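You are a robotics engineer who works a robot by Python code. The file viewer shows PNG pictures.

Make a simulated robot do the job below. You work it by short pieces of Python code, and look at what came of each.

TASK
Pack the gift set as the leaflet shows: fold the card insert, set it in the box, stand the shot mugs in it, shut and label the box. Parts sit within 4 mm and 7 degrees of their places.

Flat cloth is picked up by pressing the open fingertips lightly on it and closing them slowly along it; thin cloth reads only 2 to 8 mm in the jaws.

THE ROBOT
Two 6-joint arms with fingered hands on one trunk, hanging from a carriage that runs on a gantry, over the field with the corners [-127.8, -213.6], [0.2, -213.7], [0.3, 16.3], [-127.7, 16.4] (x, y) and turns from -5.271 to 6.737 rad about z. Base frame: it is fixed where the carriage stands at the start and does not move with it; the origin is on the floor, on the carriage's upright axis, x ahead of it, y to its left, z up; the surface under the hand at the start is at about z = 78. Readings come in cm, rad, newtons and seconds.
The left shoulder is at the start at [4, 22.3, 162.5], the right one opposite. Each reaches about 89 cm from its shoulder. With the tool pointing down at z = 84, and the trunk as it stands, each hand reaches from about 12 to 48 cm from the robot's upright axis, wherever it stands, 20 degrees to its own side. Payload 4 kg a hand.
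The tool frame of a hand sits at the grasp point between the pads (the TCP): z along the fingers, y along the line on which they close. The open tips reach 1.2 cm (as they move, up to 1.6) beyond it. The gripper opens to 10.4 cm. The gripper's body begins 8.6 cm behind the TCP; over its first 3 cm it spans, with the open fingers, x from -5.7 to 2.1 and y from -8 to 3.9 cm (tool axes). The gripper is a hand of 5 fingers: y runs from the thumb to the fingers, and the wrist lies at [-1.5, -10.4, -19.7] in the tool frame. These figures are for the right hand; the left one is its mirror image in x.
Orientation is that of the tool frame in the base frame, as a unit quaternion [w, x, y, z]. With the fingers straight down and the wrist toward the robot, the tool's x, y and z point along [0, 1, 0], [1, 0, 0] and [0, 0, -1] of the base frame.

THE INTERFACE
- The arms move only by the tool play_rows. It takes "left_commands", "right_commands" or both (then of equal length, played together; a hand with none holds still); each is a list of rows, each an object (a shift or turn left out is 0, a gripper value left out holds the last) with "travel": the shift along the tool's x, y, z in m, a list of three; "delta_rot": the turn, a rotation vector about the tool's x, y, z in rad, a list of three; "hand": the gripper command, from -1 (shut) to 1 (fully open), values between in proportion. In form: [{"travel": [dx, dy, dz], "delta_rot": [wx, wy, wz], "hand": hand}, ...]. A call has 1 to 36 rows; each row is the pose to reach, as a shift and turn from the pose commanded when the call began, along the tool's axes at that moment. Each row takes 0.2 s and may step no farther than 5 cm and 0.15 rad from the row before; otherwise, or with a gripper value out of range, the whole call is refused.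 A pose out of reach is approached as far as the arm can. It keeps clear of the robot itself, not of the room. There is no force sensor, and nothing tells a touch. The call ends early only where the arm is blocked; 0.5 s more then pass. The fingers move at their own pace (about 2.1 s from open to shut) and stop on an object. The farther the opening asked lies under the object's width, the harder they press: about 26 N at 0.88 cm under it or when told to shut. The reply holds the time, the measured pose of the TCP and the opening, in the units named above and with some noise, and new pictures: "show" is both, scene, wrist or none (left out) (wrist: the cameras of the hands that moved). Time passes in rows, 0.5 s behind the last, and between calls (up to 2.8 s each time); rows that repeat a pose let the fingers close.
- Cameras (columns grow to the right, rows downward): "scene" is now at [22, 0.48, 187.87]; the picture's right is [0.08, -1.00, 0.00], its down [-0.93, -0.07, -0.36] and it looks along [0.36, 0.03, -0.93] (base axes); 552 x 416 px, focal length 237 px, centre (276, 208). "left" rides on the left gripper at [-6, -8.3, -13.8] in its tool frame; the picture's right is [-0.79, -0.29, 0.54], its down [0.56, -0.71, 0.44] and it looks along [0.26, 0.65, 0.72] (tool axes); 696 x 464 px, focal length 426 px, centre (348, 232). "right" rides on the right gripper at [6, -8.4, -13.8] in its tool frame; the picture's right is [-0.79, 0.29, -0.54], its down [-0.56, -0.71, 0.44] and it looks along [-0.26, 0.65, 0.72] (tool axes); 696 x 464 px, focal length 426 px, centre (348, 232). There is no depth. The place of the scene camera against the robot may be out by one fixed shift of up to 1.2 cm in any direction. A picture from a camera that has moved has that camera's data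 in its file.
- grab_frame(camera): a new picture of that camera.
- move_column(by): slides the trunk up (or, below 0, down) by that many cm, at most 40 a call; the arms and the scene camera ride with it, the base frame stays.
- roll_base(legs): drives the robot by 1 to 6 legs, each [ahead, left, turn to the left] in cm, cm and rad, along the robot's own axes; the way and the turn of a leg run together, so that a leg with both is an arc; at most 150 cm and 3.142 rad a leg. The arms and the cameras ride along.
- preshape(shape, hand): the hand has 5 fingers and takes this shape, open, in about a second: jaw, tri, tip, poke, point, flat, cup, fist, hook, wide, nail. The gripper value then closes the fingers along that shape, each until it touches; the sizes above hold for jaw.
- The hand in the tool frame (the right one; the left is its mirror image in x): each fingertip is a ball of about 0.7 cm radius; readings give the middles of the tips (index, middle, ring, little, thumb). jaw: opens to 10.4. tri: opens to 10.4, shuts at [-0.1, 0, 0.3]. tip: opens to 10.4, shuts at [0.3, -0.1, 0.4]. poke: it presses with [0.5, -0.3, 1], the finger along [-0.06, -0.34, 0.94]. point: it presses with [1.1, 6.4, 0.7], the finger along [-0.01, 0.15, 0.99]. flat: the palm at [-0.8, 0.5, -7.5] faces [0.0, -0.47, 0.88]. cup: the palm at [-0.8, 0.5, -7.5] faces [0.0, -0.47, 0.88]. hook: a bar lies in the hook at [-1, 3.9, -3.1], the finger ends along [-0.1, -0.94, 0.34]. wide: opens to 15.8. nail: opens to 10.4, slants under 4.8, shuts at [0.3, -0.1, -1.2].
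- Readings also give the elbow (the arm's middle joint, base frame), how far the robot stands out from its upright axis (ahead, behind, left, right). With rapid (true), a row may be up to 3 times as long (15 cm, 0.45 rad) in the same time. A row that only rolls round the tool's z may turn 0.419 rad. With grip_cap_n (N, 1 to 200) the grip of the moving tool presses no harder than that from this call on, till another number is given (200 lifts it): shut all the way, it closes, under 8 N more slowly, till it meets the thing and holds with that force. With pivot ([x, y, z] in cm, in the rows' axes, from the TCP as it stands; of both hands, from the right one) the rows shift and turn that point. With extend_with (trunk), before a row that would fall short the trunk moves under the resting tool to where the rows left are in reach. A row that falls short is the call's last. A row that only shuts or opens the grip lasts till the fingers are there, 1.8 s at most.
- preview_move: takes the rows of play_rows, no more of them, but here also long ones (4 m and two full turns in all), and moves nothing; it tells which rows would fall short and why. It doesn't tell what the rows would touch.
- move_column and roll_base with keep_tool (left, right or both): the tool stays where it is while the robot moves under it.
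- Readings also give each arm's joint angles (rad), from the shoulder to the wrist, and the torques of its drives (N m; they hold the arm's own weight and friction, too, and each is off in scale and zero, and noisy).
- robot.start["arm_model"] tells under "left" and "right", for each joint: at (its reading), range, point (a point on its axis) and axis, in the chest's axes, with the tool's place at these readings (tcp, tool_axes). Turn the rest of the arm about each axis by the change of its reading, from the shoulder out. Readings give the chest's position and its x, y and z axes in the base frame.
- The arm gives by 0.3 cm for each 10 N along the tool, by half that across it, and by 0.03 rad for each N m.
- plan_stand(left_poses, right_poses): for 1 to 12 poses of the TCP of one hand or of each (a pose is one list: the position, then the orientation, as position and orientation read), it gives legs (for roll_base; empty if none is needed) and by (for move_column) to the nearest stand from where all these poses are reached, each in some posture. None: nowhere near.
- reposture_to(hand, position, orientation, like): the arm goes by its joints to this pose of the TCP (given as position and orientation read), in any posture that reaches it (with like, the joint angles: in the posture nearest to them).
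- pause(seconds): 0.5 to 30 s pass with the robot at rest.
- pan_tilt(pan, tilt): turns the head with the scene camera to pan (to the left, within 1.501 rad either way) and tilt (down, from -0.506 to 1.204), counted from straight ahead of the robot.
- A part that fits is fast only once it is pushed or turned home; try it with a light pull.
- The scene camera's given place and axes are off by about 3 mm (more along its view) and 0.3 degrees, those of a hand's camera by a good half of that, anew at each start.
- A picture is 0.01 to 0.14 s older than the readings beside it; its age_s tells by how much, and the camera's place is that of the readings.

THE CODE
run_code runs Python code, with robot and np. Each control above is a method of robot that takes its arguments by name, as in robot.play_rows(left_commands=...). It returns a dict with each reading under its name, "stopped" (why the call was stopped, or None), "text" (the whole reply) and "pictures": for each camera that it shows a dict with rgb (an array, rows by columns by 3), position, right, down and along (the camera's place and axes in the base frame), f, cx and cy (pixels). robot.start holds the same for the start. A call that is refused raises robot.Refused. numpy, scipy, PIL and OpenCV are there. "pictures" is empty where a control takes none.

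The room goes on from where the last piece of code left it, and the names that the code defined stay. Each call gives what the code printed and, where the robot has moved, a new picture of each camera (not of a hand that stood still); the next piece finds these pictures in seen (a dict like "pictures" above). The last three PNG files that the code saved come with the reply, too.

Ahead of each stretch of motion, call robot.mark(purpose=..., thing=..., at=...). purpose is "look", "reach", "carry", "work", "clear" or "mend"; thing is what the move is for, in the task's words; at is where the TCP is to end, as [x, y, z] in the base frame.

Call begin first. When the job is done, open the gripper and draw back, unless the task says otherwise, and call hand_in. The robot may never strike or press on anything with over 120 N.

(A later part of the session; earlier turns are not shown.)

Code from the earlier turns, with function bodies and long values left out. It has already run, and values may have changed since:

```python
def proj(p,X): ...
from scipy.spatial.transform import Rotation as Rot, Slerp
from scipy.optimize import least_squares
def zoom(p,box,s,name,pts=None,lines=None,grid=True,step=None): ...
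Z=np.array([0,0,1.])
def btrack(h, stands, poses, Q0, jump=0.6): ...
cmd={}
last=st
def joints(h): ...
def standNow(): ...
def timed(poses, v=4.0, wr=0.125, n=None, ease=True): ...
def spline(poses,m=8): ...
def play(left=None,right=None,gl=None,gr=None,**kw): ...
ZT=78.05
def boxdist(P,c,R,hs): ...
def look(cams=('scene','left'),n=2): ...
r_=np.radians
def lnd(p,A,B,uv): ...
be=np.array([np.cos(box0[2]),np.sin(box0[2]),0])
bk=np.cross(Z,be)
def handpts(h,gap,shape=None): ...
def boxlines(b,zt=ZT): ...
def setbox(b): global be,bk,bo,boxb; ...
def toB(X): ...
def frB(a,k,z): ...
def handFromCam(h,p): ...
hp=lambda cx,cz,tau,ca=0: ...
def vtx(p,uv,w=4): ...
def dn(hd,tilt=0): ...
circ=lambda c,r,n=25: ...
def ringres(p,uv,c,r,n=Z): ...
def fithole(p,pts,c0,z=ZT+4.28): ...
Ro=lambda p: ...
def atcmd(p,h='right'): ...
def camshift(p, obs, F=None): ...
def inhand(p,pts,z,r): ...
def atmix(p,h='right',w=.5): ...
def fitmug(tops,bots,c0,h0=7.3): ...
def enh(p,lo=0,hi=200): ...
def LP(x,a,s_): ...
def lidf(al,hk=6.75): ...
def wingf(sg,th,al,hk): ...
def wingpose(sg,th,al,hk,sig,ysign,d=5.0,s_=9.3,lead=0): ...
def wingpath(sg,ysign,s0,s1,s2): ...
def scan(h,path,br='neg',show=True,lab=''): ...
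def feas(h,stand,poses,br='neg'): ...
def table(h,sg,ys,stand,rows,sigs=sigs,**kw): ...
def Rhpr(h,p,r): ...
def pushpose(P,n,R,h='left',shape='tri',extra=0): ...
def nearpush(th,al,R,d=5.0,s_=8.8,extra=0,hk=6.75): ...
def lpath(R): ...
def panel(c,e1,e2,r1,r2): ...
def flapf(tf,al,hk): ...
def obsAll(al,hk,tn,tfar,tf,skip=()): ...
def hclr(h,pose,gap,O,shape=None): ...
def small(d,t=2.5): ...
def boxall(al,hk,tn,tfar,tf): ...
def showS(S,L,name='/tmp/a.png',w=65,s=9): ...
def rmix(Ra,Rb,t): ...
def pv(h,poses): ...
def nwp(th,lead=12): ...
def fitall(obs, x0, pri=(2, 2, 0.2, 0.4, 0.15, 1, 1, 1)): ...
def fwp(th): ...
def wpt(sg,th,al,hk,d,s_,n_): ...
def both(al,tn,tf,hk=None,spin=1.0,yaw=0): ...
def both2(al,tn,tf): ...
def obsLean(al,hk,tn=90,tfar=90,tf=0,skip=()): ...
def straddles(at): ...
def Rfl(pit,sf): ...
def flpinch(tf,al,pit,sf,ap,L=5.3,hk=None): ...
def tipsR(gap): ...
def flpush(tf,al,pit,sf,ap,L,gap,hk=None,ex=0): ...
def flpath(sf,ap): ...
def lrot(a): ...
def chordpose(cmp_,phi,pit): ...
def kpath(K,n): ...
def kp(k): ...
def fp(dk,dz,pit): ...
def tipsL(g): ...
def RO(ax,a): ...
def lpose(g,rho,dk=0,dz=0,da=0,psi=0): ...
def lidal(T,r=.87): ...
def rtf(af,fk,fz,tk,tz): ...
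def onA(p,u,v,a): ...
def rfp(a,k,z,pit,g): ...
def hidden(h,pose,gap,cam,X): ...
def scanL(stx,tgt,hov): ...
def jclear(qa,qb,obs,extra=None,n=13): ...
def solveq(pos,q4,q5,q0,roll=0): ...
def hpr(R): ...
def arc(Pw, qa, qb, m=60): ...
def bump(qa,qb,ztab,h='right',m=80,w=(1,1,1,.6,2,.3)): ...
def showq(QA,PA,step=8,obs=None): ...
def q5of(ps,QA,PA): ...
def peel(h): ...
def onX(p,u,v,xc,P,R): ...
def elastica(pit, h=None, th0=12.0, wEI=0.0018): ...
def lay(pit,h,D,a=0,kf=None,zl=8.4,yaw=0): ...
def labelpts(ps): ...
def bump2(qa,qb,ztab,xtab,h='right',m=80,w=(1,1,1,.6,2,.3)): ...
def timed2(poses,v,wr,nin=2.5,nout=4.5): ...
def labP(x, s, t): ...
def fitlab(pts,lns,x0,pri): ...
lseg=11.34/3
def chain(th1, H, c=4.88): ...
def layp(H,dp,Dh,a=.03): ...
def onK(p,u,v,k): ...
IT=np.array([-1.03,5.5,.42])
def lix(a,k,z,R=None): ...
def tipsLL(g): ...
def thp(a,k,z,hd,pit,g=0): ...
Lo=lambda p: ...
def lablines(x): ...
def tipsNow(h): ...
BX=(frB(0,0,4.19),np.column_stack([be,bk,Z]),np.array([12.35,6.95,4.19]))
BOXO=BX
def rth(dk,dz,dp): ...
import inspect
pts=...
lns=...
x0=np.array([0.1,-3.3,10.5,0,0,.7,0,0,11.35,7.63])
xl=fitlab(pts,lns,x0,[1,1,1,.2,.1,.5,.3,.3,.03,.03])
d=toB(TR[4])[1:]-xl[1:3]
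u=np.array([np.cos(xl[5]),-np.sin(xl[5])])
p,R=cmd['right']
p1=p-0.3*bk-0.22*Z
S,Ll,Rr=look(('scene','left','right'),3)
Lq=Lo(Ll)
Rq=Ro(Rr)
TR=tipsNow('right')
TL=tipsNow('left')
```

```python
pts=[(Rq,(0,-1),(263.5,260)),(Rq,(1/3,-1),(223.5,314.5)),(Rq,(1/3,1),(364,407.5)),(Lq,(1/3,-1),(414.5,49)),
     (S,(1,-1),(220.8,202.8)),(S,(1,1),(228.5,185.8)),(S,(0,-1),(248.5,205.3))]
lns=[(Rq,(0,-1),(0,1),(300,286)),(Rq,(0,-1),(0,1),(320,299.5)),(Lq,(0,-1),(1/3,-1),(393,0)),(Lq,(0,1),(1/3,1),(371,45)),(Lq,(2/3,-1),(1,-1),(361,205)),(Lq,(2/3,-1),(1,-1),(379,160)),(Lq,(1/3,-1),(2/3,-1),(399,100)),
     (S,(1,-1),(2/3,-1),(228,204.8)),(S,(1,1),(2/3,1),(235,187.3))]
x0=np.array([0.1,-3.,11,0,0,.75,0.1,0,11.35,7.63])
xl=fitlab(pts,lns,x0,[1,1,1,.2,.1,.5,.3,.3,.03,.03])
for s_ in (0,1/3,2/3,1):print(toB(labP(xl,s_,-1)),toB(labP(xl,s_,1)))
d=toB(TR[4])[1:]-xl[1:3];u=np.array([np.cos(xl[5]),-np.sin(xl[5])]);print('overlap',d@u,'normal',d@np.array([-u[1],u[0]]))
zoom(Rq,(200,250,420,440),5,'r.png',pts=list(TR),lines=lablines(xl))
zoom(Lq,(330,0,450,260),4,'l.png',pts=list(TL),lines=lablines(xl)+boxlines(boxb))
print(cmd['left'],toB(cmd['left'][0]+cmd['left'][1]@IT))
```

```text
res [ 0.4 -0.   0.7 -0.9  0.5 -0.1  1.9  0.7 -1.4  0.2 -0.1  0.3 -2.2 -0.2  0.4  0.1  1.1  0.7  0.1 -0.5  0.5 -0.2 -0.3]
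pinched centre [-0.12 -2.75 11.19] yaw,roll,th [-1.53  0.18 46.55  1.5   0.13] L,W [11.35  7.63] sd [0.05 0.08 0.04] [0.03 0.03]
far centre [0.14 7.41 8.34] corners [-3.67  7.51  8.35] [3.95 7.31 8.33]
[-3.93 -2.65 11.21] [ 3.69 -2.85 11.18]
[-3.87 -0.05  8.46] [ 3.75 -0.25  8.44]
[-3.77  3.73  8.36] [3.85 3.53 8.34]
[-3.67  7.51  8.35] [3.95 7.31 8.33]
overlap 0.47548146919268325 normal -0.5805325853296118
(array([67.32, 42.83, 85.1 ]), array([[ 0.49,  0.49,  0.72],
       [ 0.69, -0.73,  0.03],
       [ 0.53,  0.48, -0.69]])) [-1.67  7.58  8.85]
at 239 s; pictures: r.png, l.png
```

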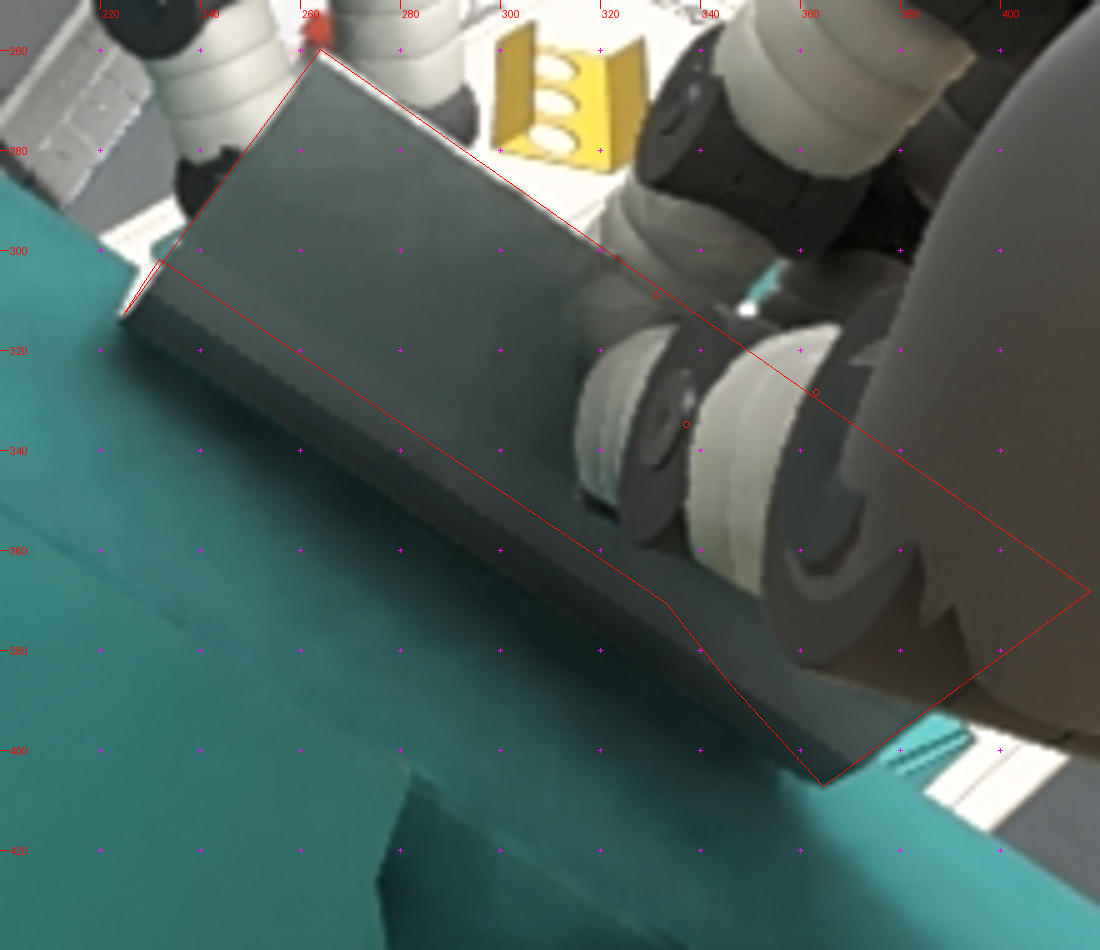

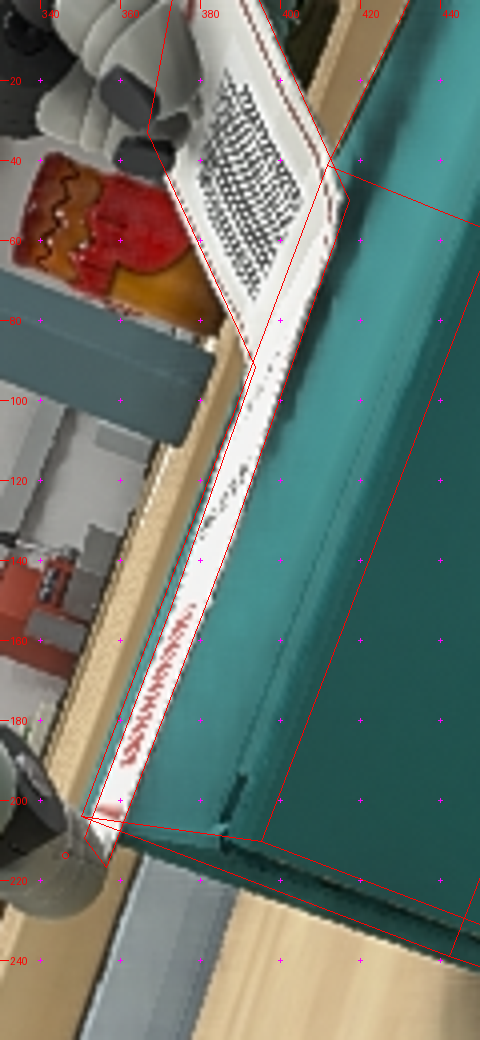

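```python
print(standNow(),BX if not callable(BX) else 'fn',BOXO if not callable(BOXO) else 'fn')
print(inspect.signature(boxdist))
BXn=(frB(0,0,4.17),np.column_stack([be,bk,Z]),np.array([12.35,6.93,4.17]))
try:
    print(hclr('left',cmd['left'],9.6,{'b':BXn}))
except Exception as e: print(e)
for o in [(2,44,48),(0,40,52),(0,42,50),(2,40,48),(4,40,48),(-2,40,52),(0,38,50),(4,42,52),(0,40,56)]:
    R=Rhpr(*o)
    for ak in [(-2.4,4.6),(-2.6,4.9)]:
        ps=lix(*ak,8.9,R)
        Qs,fail=btrack('left',[standNow()],[cmd['left'],ps],[joints('left')],jump=.9)
        L=handpts('left',9.6);P=L[:,:3]@ps[1].T+ps[0];d=boxdist(P,*BXn)-L[:,3]
        print(o,ak,fail,Qs[-1,0],'clr',np.round(np.sort(d)[:5],1),np.argsort(d)[:5],'thumb',d[28:35].min().round(1))
```

```text
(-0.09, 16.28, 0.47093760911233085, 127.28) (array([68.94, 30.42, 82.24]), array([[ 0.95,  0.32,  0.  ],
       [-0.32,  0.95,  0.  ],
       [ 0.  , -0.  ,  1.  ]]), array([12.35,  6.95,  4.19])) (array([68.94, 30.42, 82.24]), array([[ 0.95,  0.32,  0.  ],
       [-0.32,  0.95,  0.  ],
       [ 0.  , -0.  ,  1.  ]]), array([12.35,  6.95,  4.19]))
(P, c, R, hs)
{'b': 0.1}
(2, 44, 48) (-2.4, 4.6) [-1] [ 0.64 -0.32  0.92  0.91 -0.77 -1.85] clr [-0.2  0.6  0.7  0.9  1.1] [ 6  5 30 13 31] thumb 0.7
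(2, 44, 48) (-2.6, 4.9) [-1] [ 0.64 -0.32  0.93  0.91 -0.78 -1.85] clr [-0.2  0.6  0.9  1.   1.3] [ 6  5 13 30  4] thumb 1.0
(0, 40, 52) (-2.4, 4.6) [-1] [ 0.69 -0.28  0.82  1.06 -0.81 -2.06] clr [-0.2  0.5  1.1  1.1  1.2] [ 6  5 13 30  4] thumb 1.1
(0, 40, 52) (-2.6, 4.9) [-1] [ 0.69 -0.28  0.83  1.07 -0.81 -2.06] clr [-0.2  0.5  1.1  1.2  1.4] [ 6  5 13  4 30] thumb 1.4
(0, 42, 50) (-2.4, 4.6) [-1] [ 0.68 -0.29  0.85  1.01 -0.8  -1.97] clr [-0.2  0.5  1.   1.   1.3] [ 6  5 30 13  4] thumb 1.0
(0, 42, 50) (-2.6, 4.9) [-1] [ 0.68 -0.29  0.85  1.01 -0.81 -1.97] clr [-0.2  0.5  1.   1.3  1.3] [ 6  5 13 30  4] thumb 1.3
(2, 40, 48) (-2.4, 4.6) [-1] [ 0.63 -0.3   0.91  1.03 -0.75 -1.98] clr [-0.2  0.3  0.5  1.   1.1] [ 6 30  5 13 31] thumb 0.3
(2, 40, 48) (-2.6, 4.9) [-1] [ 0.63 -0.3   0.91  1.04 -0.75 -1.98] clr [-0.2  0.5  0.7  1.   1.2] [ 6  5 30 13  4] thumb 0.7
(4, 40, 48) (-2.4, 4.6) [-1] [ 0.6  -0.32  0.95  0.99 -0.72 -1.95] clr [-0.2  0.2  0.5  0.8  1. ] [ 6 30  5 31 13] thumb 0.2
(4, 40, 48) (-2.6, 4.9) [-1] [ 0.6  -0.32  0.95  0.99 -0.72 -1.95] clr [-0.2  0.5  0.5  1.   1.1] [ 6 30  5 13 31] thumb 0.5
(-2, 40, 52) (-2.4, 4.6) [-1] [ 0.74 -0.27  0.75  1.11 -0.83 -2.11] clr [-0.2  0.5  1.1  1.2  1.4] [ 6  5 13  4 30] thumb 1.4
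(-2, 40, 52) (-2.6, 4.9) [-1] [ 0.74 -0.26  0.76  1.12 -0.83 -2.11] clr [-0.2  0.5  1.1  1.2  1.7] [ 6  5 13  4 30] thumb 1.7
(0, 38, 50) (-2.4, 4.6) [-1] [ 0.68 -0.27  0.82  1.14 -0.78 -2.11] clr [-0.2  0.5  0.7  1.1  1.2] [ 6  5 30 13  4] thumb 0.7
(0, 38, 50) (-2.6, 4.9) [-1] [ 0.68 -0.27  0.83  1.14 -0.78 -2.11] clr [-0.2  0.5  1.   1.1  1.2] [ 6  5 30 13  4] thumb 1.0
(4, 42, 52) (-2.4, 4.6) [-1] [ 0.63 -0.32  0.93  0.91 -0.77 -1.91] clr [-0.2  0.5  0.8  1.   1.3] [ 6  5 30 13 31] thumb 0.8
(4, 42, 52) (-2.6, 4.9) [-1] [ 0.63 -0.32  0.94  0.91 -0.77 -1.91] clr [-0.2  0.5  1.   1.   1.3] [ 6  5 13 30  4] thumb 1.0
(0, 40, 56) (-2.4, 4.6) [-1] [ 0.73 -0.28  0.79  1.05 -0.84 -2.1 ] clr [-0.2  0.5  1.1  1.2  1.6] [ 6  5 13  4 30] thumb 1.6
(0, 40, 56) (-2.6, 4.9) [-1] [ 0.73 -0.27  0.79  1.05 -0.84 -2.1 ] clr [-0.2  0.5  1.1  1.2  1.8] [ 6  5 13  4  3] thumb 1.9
at 239 s; pictures: none, as the robot has not moved
```

```python
RL2=Rhpr(-1,40,53)
pl,Rl_=cmd['left']
Wl=[(pl,Rl_),(pl+0.9*Z+0.25*bk,Rl_),lix(-2.3,4.7,10.0,RL2)]
Pl=[Wl[1],Wl[1]]+timed2(spline(Wl[1:]),0.9,0.06,2,3)
print(len(Pl));pv('left',Pl+[lix(-2.3,4.7,8.6,RL2)])
for ps in Pl: 
    print(hclr('left',ps,9.6,{'b':BX}),end=' ')
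p,R=cmd['right']
# move label: far centre -> (0,5.77), yaw -> 0
Q=Rot.from_rotvec([0,0,r_(1.2)]).as_matrix()
fc=labP(xl,1,0);tg=frB(0.0,5.79,toB(fc)[2])
p1=tg+Q@(p-fc)-0.1*Z;R1=Q@R
print(toB(p),toB(p1))
```

```text
8
preview left 9 every row is in reach
{'b': 0.9} {'b': 0.9} {'b': 0.8} {'b': 0.7} {'b': 0.8} {'b': 0.8} {'b': 0.9} {'b': 0.9} [ 0.03 -2.67 10.85] [ 0.1  -4.29 10.75]
at 239 s; pictures: scene
```

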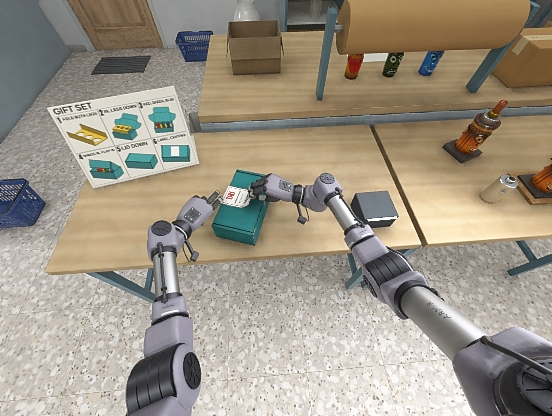

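```python
Pr=[(p,R)]*2+timed([(p,R),(p1,R1)],n=6)
Pl=[((pl+Wl[1][0])/2,Rl_)]+Pl[1:]
robot.mark(purpose='mend',thing='label',at=list(map(float,p1)))
print(len(Pl),len(Pr))
play(left=Pl,right=Pr)
S,Ll,Rr=look(('scene','left','right'),3);Lq=Lo(Ll);Rq=Ro(Rr)
TR=tipsNow('right');TL=tipsNow('left');print(np.array([toB(x) for x in TR]),toB(TL[0]))
xp=xl.copy();xp[:3]=toB(tg+Q@(labP(xl,0,0)-fc)-0.1*Z);xp[3]+=r_(1.2);xp[6]=0
zoom(Rq,(0,180,460,464),3,'r.png',pts=list(TR),lines=lablines(xp)+boxlines(boxb))
zoom(Lq,(280,0,696,400),3,'l.png',pts=list(TL),lines=lablines(xp)+boxlines(boxb))
zoom(S,(200,160,290,255),11,'s.png',lines=lablines(xp)+boxlines(boxb))
```

```text
8 8
[[ -0.51  -3.89  11.05]
 [  1.07  -3.88  11.05]
 [  3.42  -9.84  13.95]
 [  5.04 -10.24  14.05]
 [  0.22  -4.49  10.35]] [-2.53  4.82  9.85]
at 241 s; pictures: scene, right, left, r.png, l.png, s.png
```

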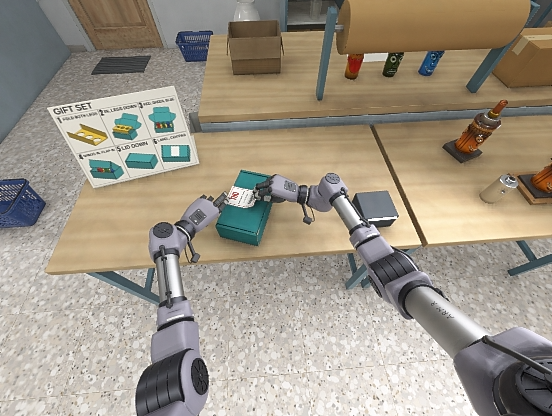

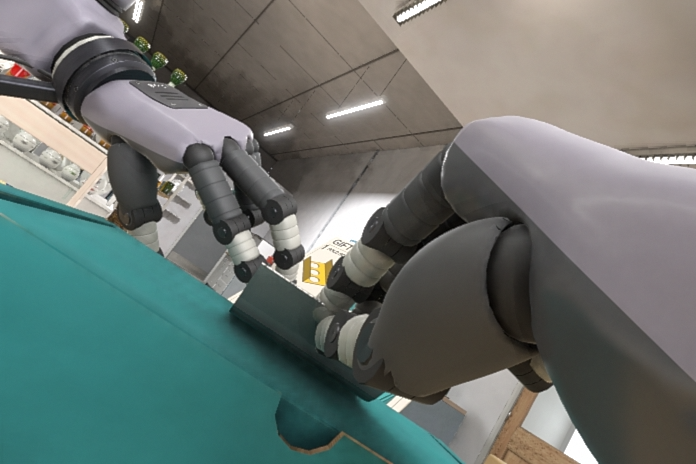

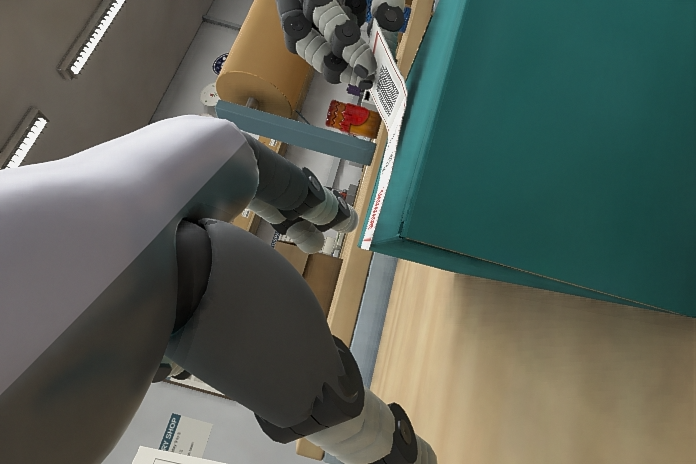

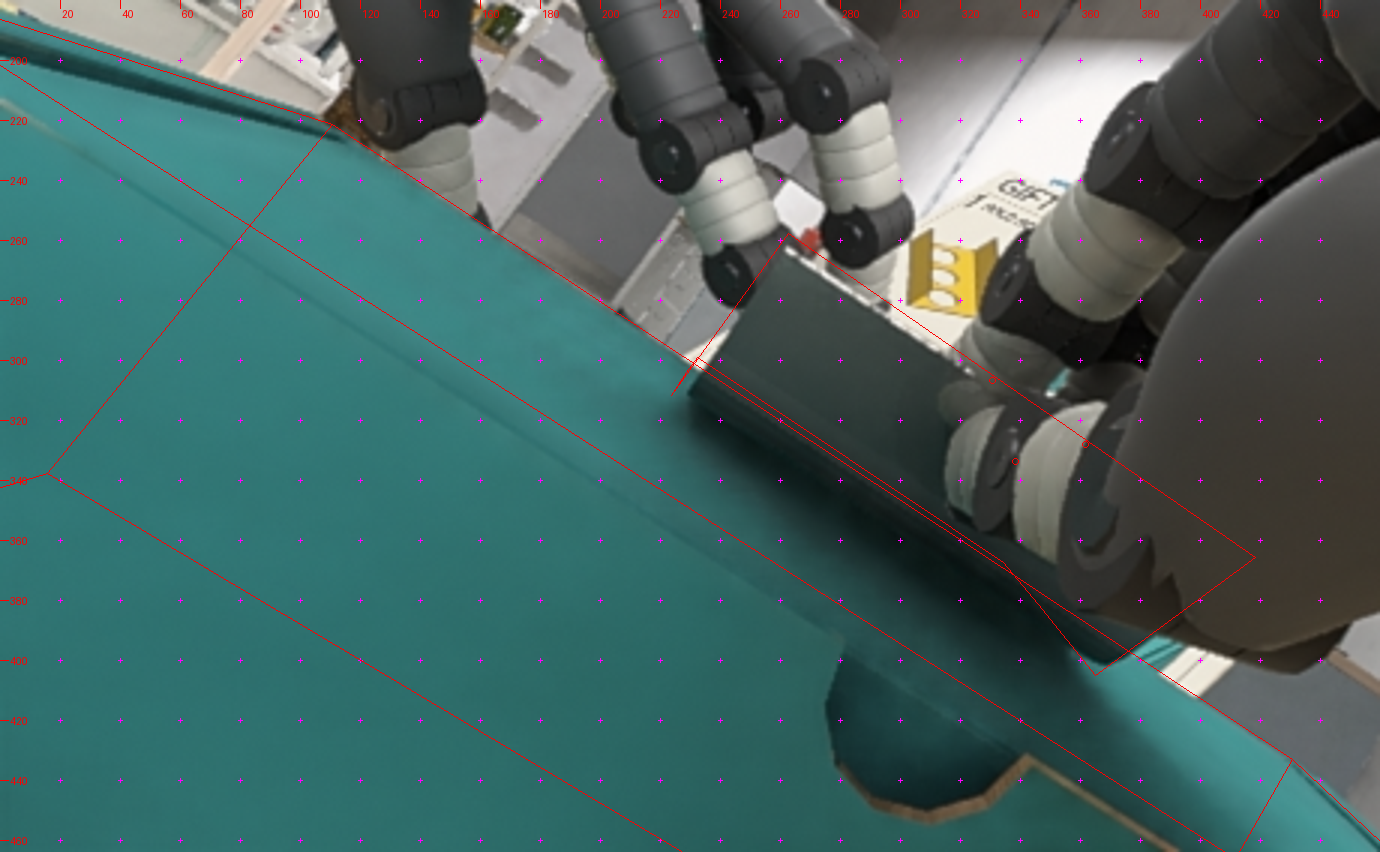

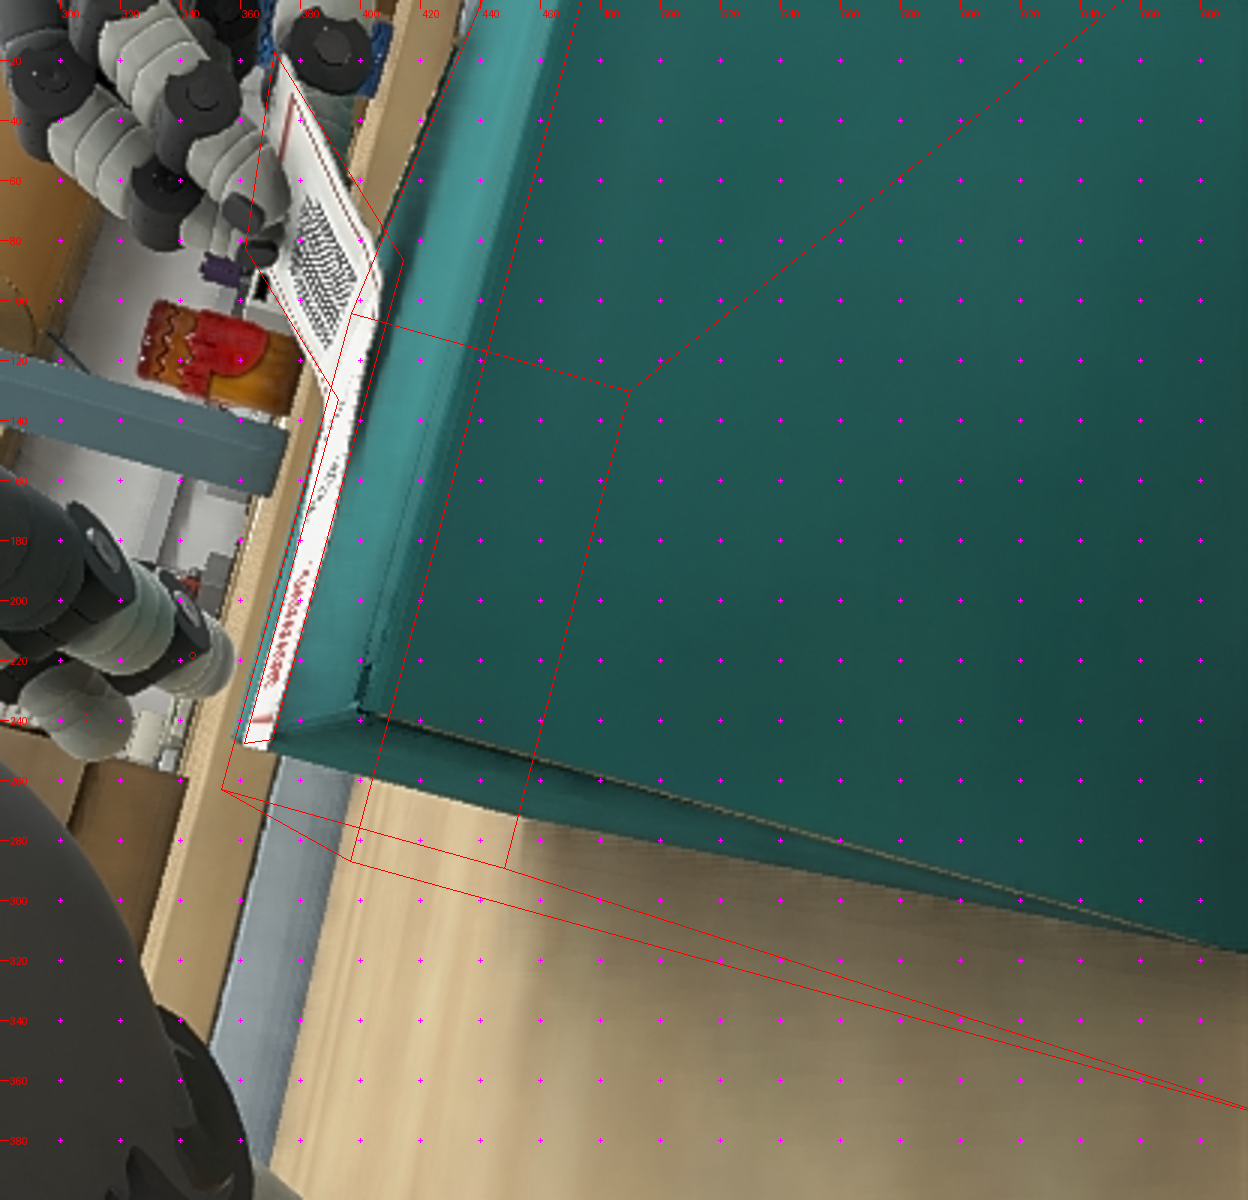

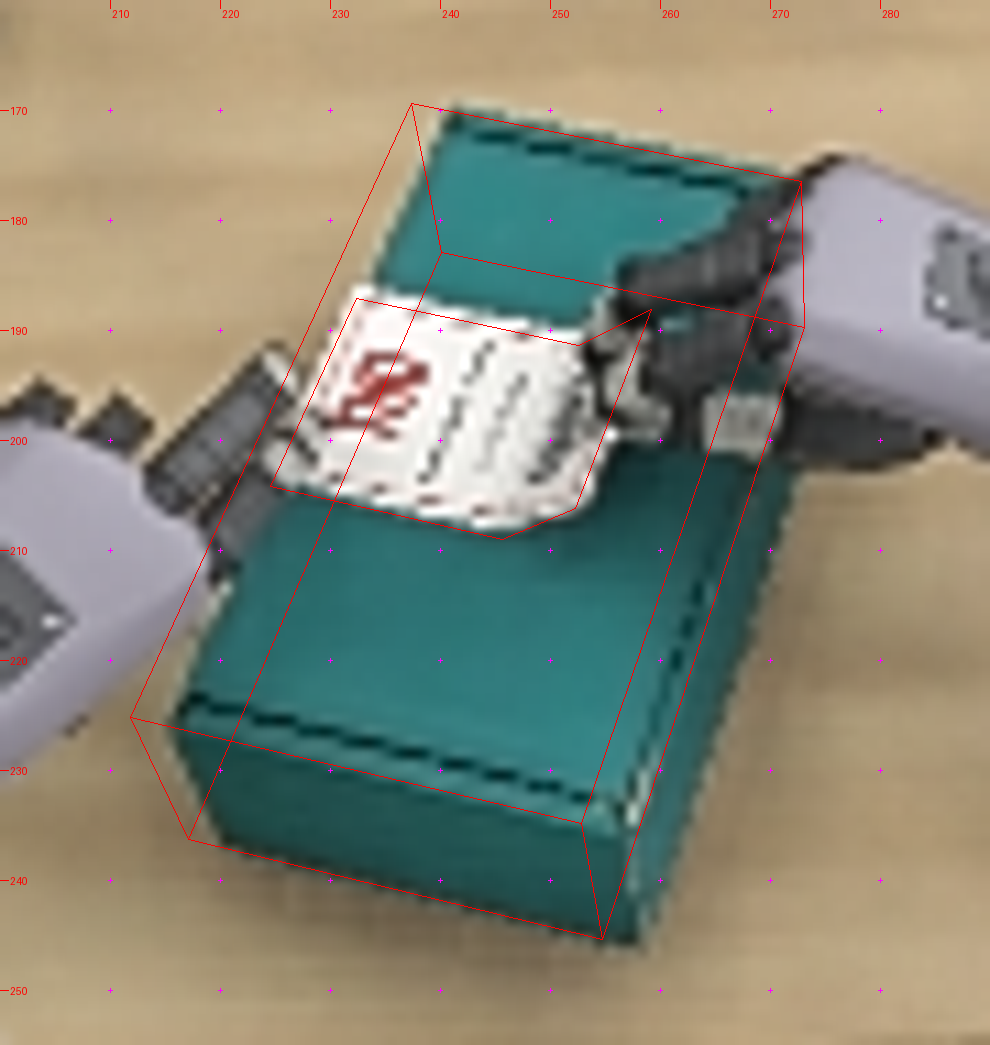

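```python
zoom(Rq,(200,240,420,430),5,'r.png',pts=list(TR))
zoom(Lq,(340,0,450,270),4,'l.png')
zoom(S,(205,162,285,252),12,'s.png')
```

```text
at 241 s; pictures: r.png, l.png, s.png
```

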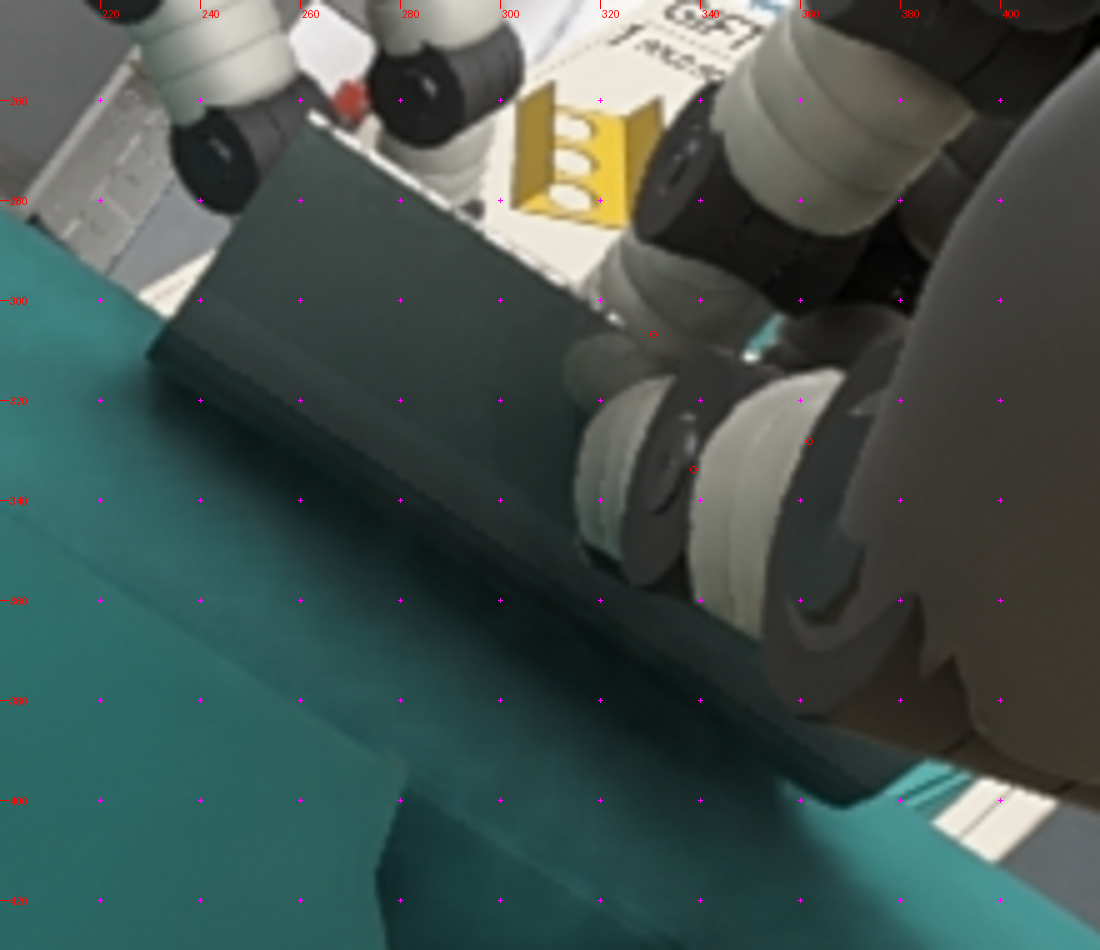

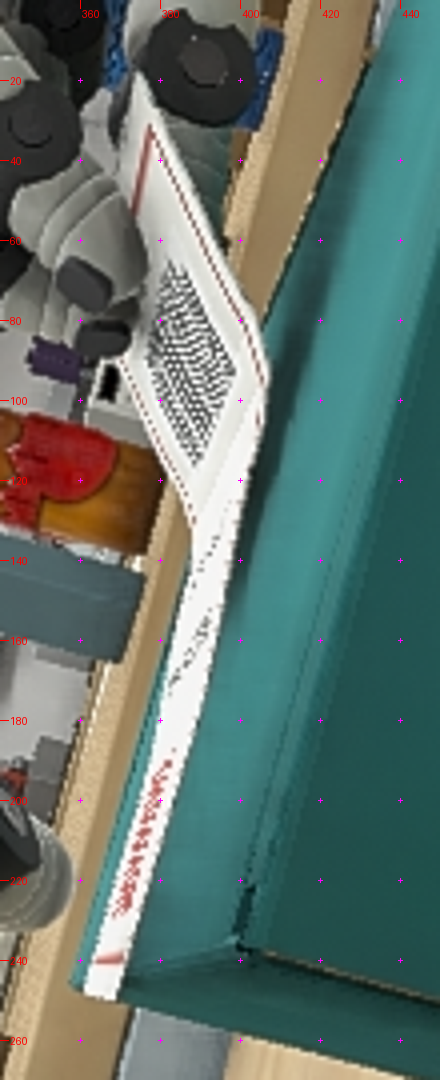

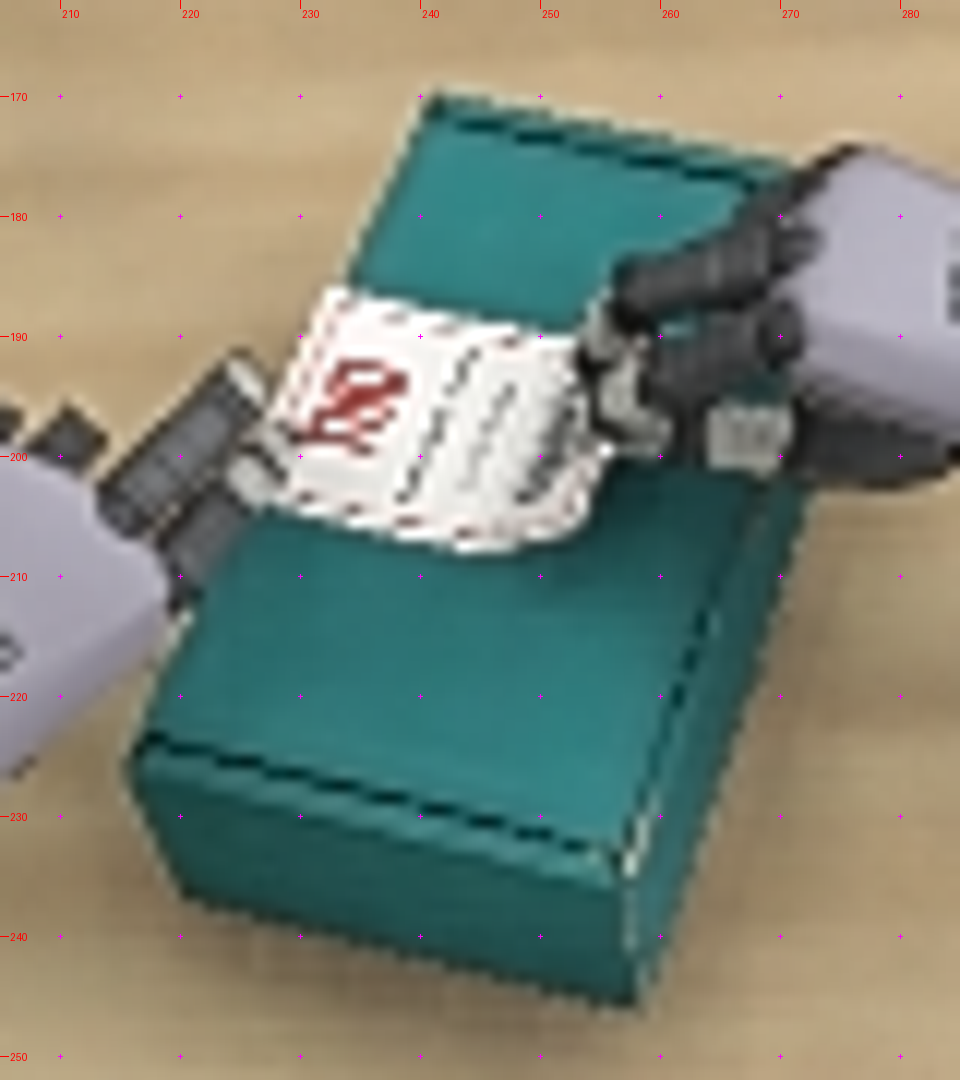

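```python
def fitbox(obs):
    keep=boxb.copy()
    def res(x):
        setbox([*x,*keep[3:]]);r=[]
        for o in obs:
            sg=.6 if o[0]['f']<300 else 2.5
            if len(o)==3:r+=list((proj(o[0],frB(*o[1]))-np.array(o[2]))/sg)
            else:r.append(lnd(o[0],frB(*o[1]),frB(*o[2]),np.array(o[3],float))/sg)
        return np.array(r)
    s=least_squares(res,keep[:3],loss='soft_l1');setbox([*s.x,*keep[3:]]);print('res',np.round(s.fun,1));print('box',s.x[:2],'yaw %.1f'%np.degrees(s.x[2]),'from start %.1f'%np.linalg.norm(s.x[:2]-[66.36,35.10]))
old=boxb.copy();ob_=frB(0,0,0)
fitbox([(S,(12.35,6.93,8.3),(241,169.5)),(S,(-12.35,6.93,8.13),(215,226)),(S,(-12.35,6.93,0),(220,236.8)),(S,(-12.35,-6.93,0),(258.3,246.5)),(S,(-12.35,-6.93,8.13),(256.7,236)),
        (S,(12.35,6.93,8.13),(12.35,-6.93,8.13),(268,175)),
        (Lq,(12.35,6.88,8.35),(358,246.5)),(Lq,(-12.2,6.85,8.2),(-12.2,6.85,0),(420,243)),(Lq,(-12.2,6.85,8.2),(-12.2,6.85,0),(680,314))])
print(toB(ob_))
pts=[(Rq,(0,-1),(261.5,262)),(Rq,(1/3,-1),(229,311)),(Rq,(1/3,1),(368,402)),(Lq,(1/3,-1),(408,93)),(Lq,(0,-1),(374,19)),(Lq,(1,-1),(369,250)),(Lq,(1,1),(361,248.5)),(Lq,(1/3,1),(388,133)),
     (S,(1,1),(232.3,185.7)),(S,(0,-1),(253,206))]
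lns=[(Rq,(0,-1),(0,1),(300,289.5)),(Rq,(0,-1),(0,1),(320,302.5)),(Lq,(0,1),(1/3,1),(370,90)),(Lq,(2/3,-1),(1,-1),(383,200)),(Lq,(1/3,-1),(2/3,-1),(398,140)),
     (S,(1,-1),(2/3,-1),(230,204.7)),(S,(1,1),(2/3,1),(240,187.5))]
x0=np.array([0.1,-3.,11,0,0,.75,0.1,0,11.35,7.63])
xl=fitlab(pts,lns,x0,[1,1,1,.2,.1,.5,.3,.3,.03,.03])
for s_ in (0,1/3,2/3,1):print(toB(labP(xl,s_,-1)),toB(labP(xl,s_,1)))
u=np.array([np.cos(xl[5]),-np.sin(xl[5])])
for i in (0,1,4):
    d=toB(TR[i])[1:]-xl[1:3];print('overlap',d@u,'normal',d@np.array([-u[1],u[0]]))
print(toB(cmd['right'][0]),toB(TL[0]))
zoom(Rq,(0,180,460,464),3,'r.png',pts=list(TR),lines=lablines(xl)+boxlines(boxb))
zoom(Lq,(280,0,696,400),3,'l.png',pts=list(TL),lines=lablines(xl)+boxlines(boxb))
zoom(S,(200,160,290,255),11,'s.png',lines=lablines(xl)+boxlines(boxb))
```

```text
res [-0.2  0.3  0.5 -0.3  0.5  0.1 -0.6 -0.4 -0.6 -0.2 -0.9 -0.9 -0.3  0.3 -0.2]
box [68.54 29.22] yaw -19.3 from start 6.3
[-0.02  1.27  0.  ]
res [ 0.1  0.2  0.2 -0.8  1.1  0.4  0.6 -0.2  0.7 -0.5 -0.1  1.3 -0.4 -0.   0.8  0.5  0.5  0.9 -0.8  0.5  0.5  0.2 -0.4 -0.  -0.   0.  -0.8]
pinched centre [ 0.02 -3.24 10.95] yaw,roll,th [-1.39 -0.08 39.83  2.38  0.25] L,W [11.34  7.62] sd [0.05 0.05 0.04] [0.03 0.03]
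far centre [0.28 7.22 8.35] corners [-3.53  7.31  8.35] [4.09 7.13 8.36]
[-3.79 -3.15 10.94] [ 3.83 -3.33 10.96]
[-3.71 -0.25  8.52] [ 3.91 -0.43  8.53]
[-3.62  3.53  8.37] [4.   3.35 8.38]
[-3.53  7.31  8.35] [4.09 7.13 8.36]
overlap 0.404069311281219 normal 0.4672394794268772
overlap 0.42331365681777144 normal 0.4832919841655802
overlap 0.399975932897171 normal -0.4477329803624191
[ 0.12 -3.02 10.75] [-2.59  6.07  9.85]
at 241 s; pictures: r.png, l.png, s.png
```

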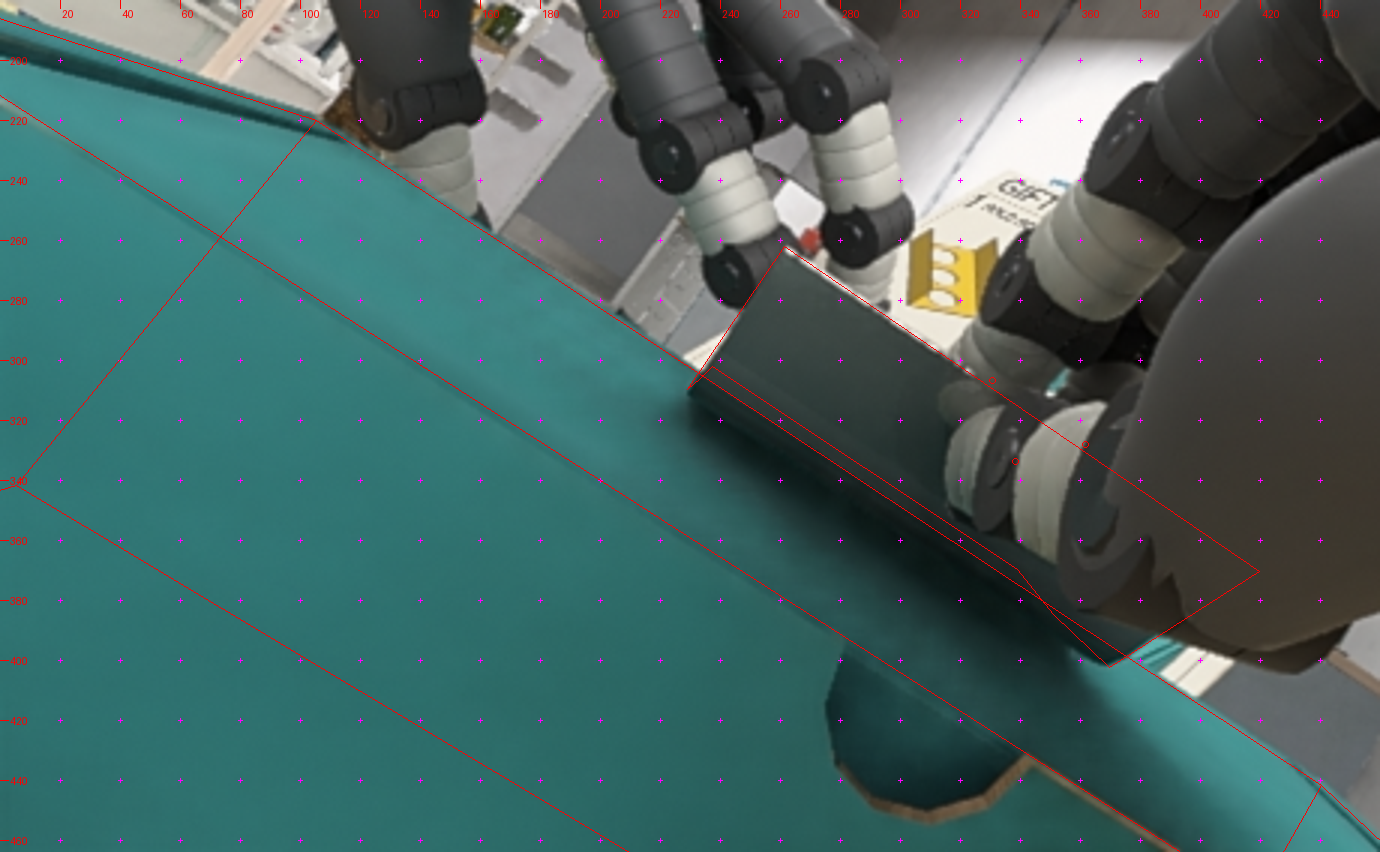

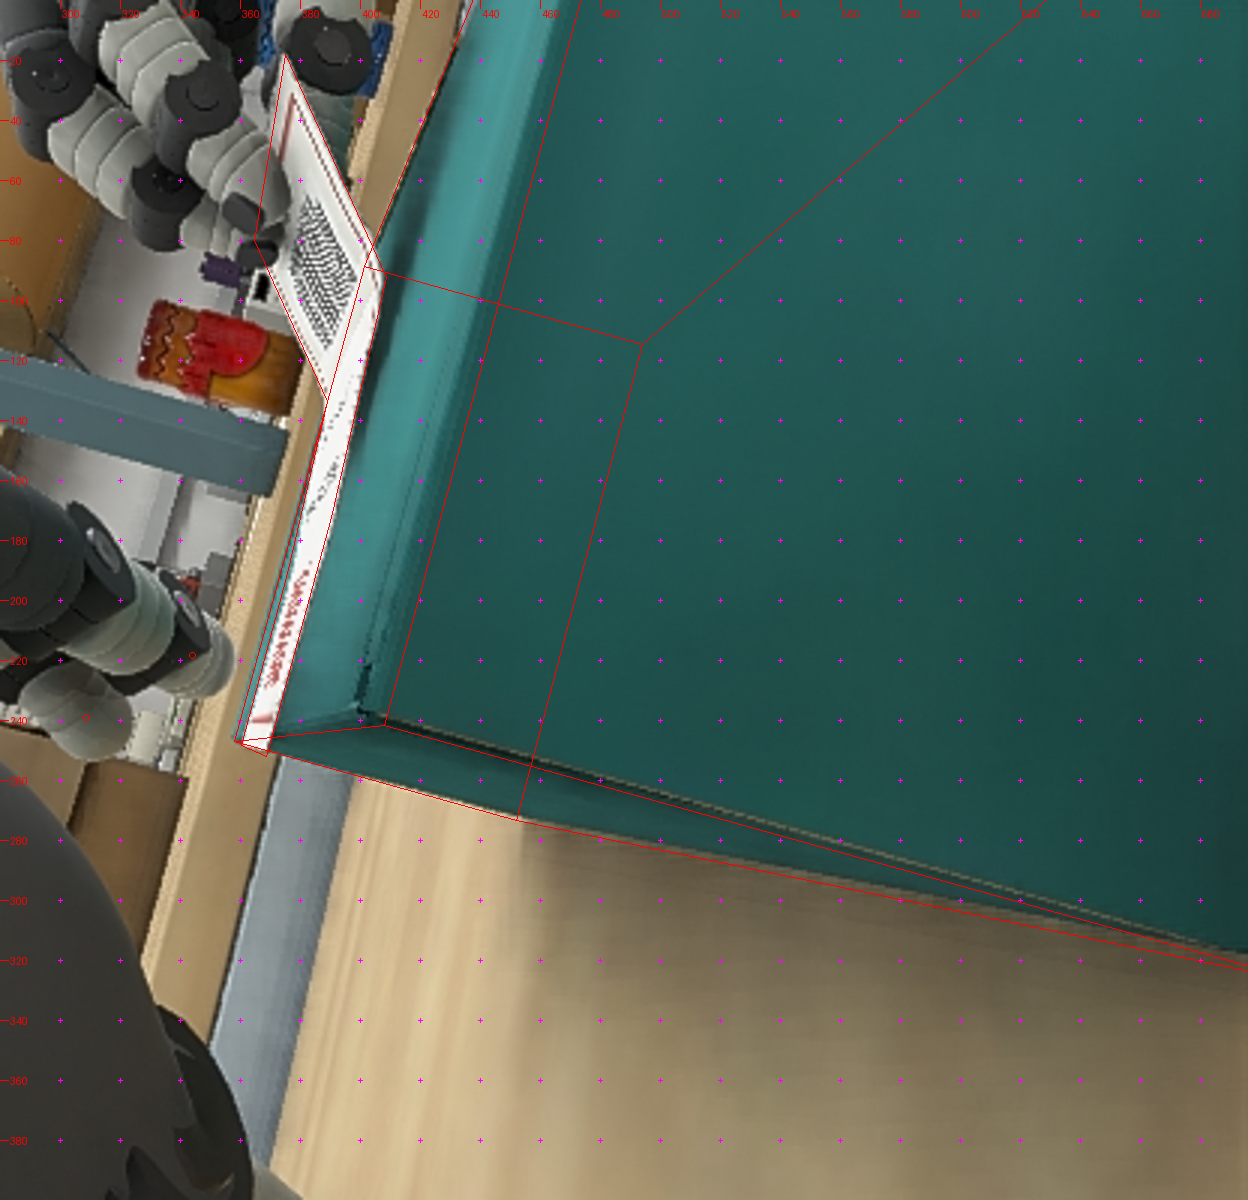

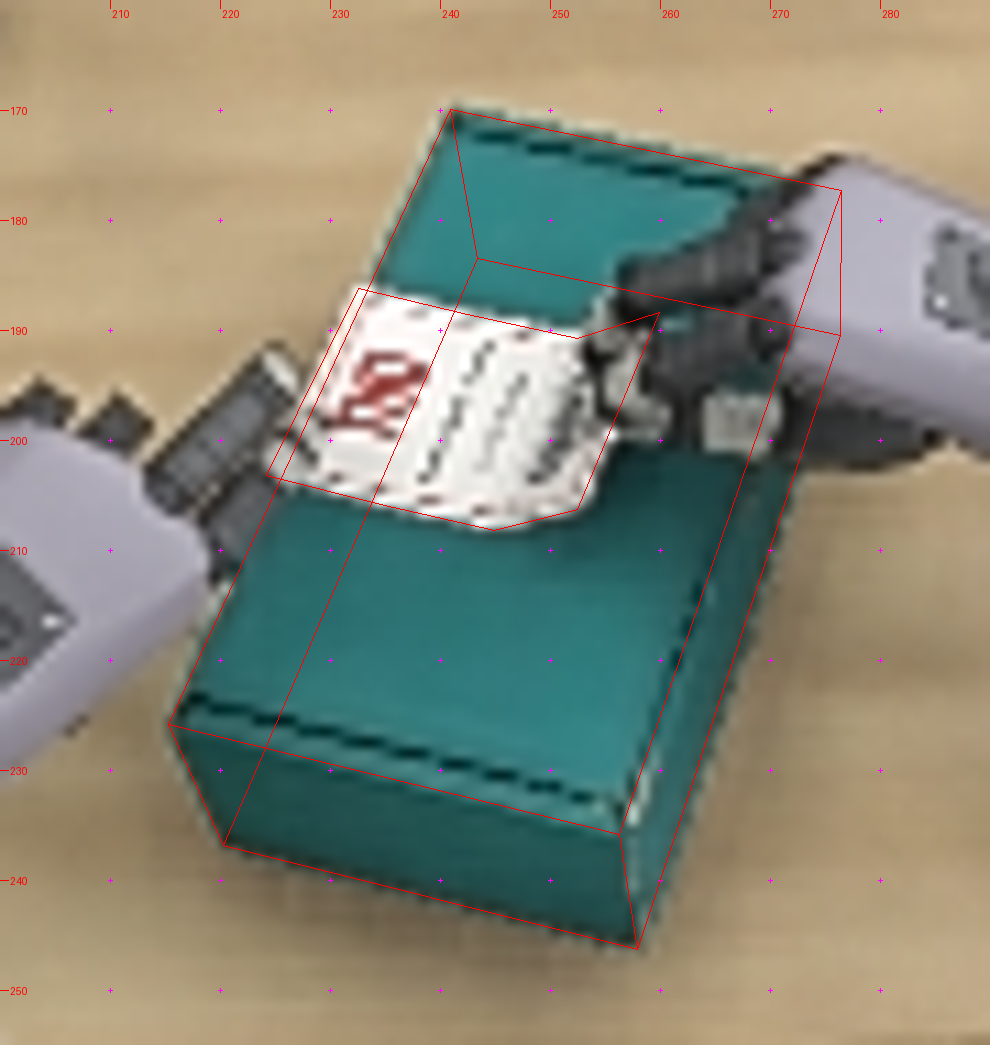

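```python
def mkBX():
    global BX,BOXO
    BX=(frB(0,0,4.19),np.column_stack([be,bk,Z]),np.array([12.35,6.95,4.19]));BOXO=BX
mkBX()
for o in [(-1,40,53),(-3,40,55),(-5,42,55),(-5,42,60),(-8,42,60),(-8,45,60),(-10,45,60)]:
    R=Rhpr(*o)
    ps=lix(-5.7,5.6,8.55,R);d=np.array([-2.0,5.4,0])
    path=[cmd['left'],ps,(ps[0]+d/2,R),(ps[0]+d,R),(lix(-2.3,4.6,8.55,R)[0]+d,R)]
    Qs,fail=btrack('left',[standNow()],path,[joints('left')],jump=.9)
    L=handpts('left',9.6);P=L[:,:3]@ps[1].T+ps[0];dd=boxdist(P,*BX)-L[:,3]
    print(o,fail,'q2',Qs[:,0,1],'q1',Qs[:,0,0],'q4',Qs[:,0,2],'clr',np.round(np.sort(dd)[:5],1),np.argsort(dd)[:5],'table',(P[:,2]-L[:,3]).min()-ZT)
print(lseg)
for H in (0.3,0.6,1,1.5,2,3,4,5,6,7,8): print(H,chain(r_(46.5),H),chain(r_(40),H))
```

```text
(-1, 40, 53) [-1] q2 [-0.28 -0.26 -0.21 -0.16 -0.2 ] q1 [0.71 0.58 0.58 0.58 0.67] q4 [0.83 1.02 1.05 1.06 0.88] clr [-0.6  0.1  0.7  0.8  1.4] [ 6  5 13  4 12] table 3.443406304819817
(-3, 40, 55) [-1] q2 [-0.28 -0.25 -0.2  -0.14 -0.18] q1 [0.71 0.63 0.62 0.63 0.73] q4 [0.83 0.96 0.98 0.99 0.79] clr [-0.6  0.1  0.7  0.8  1.4] [ 6  5 13  4  3] table 3.698711317357123
(-5, 42, 55) [-1] q2 [-0.28 -0.24 -0.19 -0.14 -0.18] q1 [0.71 0.67 0.67 0.67 0.79] q4 [0.83 0.91 0.93 0.94 0.72] clr [-0.6  0.2  0.7  0.9  1.4] [ 6  5 13  4 12] table 3.8290573540741946
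(-5, 42, 60) [-1] q2 [-0.28 -0.24 -0.19 -0.14 -0.18] q1 [0.71 0.72 0.71 0.71 0.85] q4 [0.83 0.86 0.88 0.89 0.63] clr [-0.6  0.2  0.8  0.9  1.5] [ 6  5 13  4 12] table 4.469337684135027
(-8, 42, 60) [4] q2 [-0.28 -0.22 -0.17 -0.12 -0.15] q1 [0.71 0.79 0.78 0.78 1.08] q4 [0.83 0.74 0.76 0.77 0.18] clr [-0.6  0.2  0.8  0.9  1.5] [ 6  5 13  4 12] table 4.469337684135027
(-8, 45, 60) [4] q2 [-0.28 -0.23 -0.18 -0.13 -0.16] q1 [0.71 0.8  0.79 0.8  1.02] q4 [0.83 0.73 0.76 0.77 0.34] clr [-0.6  0.2  0.7  1.   1.5] [ 6  5 13  4 12] table 4.642826974779652
(-10, 45, 60) [4] q2 [-0.28 -0.22 -0.17 -0.12 -0.17] q1 [0.71 0.87 0.86 0.86 0.94] q4 [0.83 0.62 0.65 0.66 0.5 ] clr [-0.6  0.2  0.7  1.   1.5] [ 6  5 13  4 12] table 4.642826974779652
3.78
0.3 (np.float64(7.547942488603446), array([ 4.58, -0.02])) (np.float64(7.547962144496311), array([ 4.57, -0.02]))
0.6 (np.float64(7.511888991579115), array([ 9.15, -0.01])) (np.float64(7.511928760679629), array([ 9.15, -0.01]))
1 (np.float64(7.4251938839729155), array([15.35,  0.  ])) (np.float64(7.425263286153056), array([15.34,  0.01]))
1.5 (np.float64(7.305506066853616), array([21.03,  2.19])) (np.float64(7.3329274065794445), array([19.65,  3.49]))
2 (np.float64(7.201900712241158), array([24.14,  6.91])) (np.float64(7.227410118204697), array([22.74,  8.2 ]))
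3 (np.float64(6.879486586325072), array([30.45, 16.68])) (np.float64(6.900620008616058), array([29.03, 17.97]))
4 (np.float64(6.381291290211424), array([37.05, 27.12])) (np.float64(6.397050107740143), array([35.63, 28.41]))
5 (np.float64(5.658118116513416), array([44.25, 38.69])) (np.float64(5.66681606922083), array([42.89, 39.96]))
6 (np.float64(4.59889425711251), array([52.75, 52.32])) (np.float64(4.597189650946652), array([51.51, 53.57]))
7 (np.float64(3.7877023885910086), array([58.51, 61.33])) (np.float64(4.307128203072011), array([53.65, 56.86]))
8 (np.float64(3.7877023885910086), array([58.51, 61.33])) (np.float64(4.307128203072011), array([53.65, 56.86]))
at 241 s; pictures: none, as the robot has not moved
```

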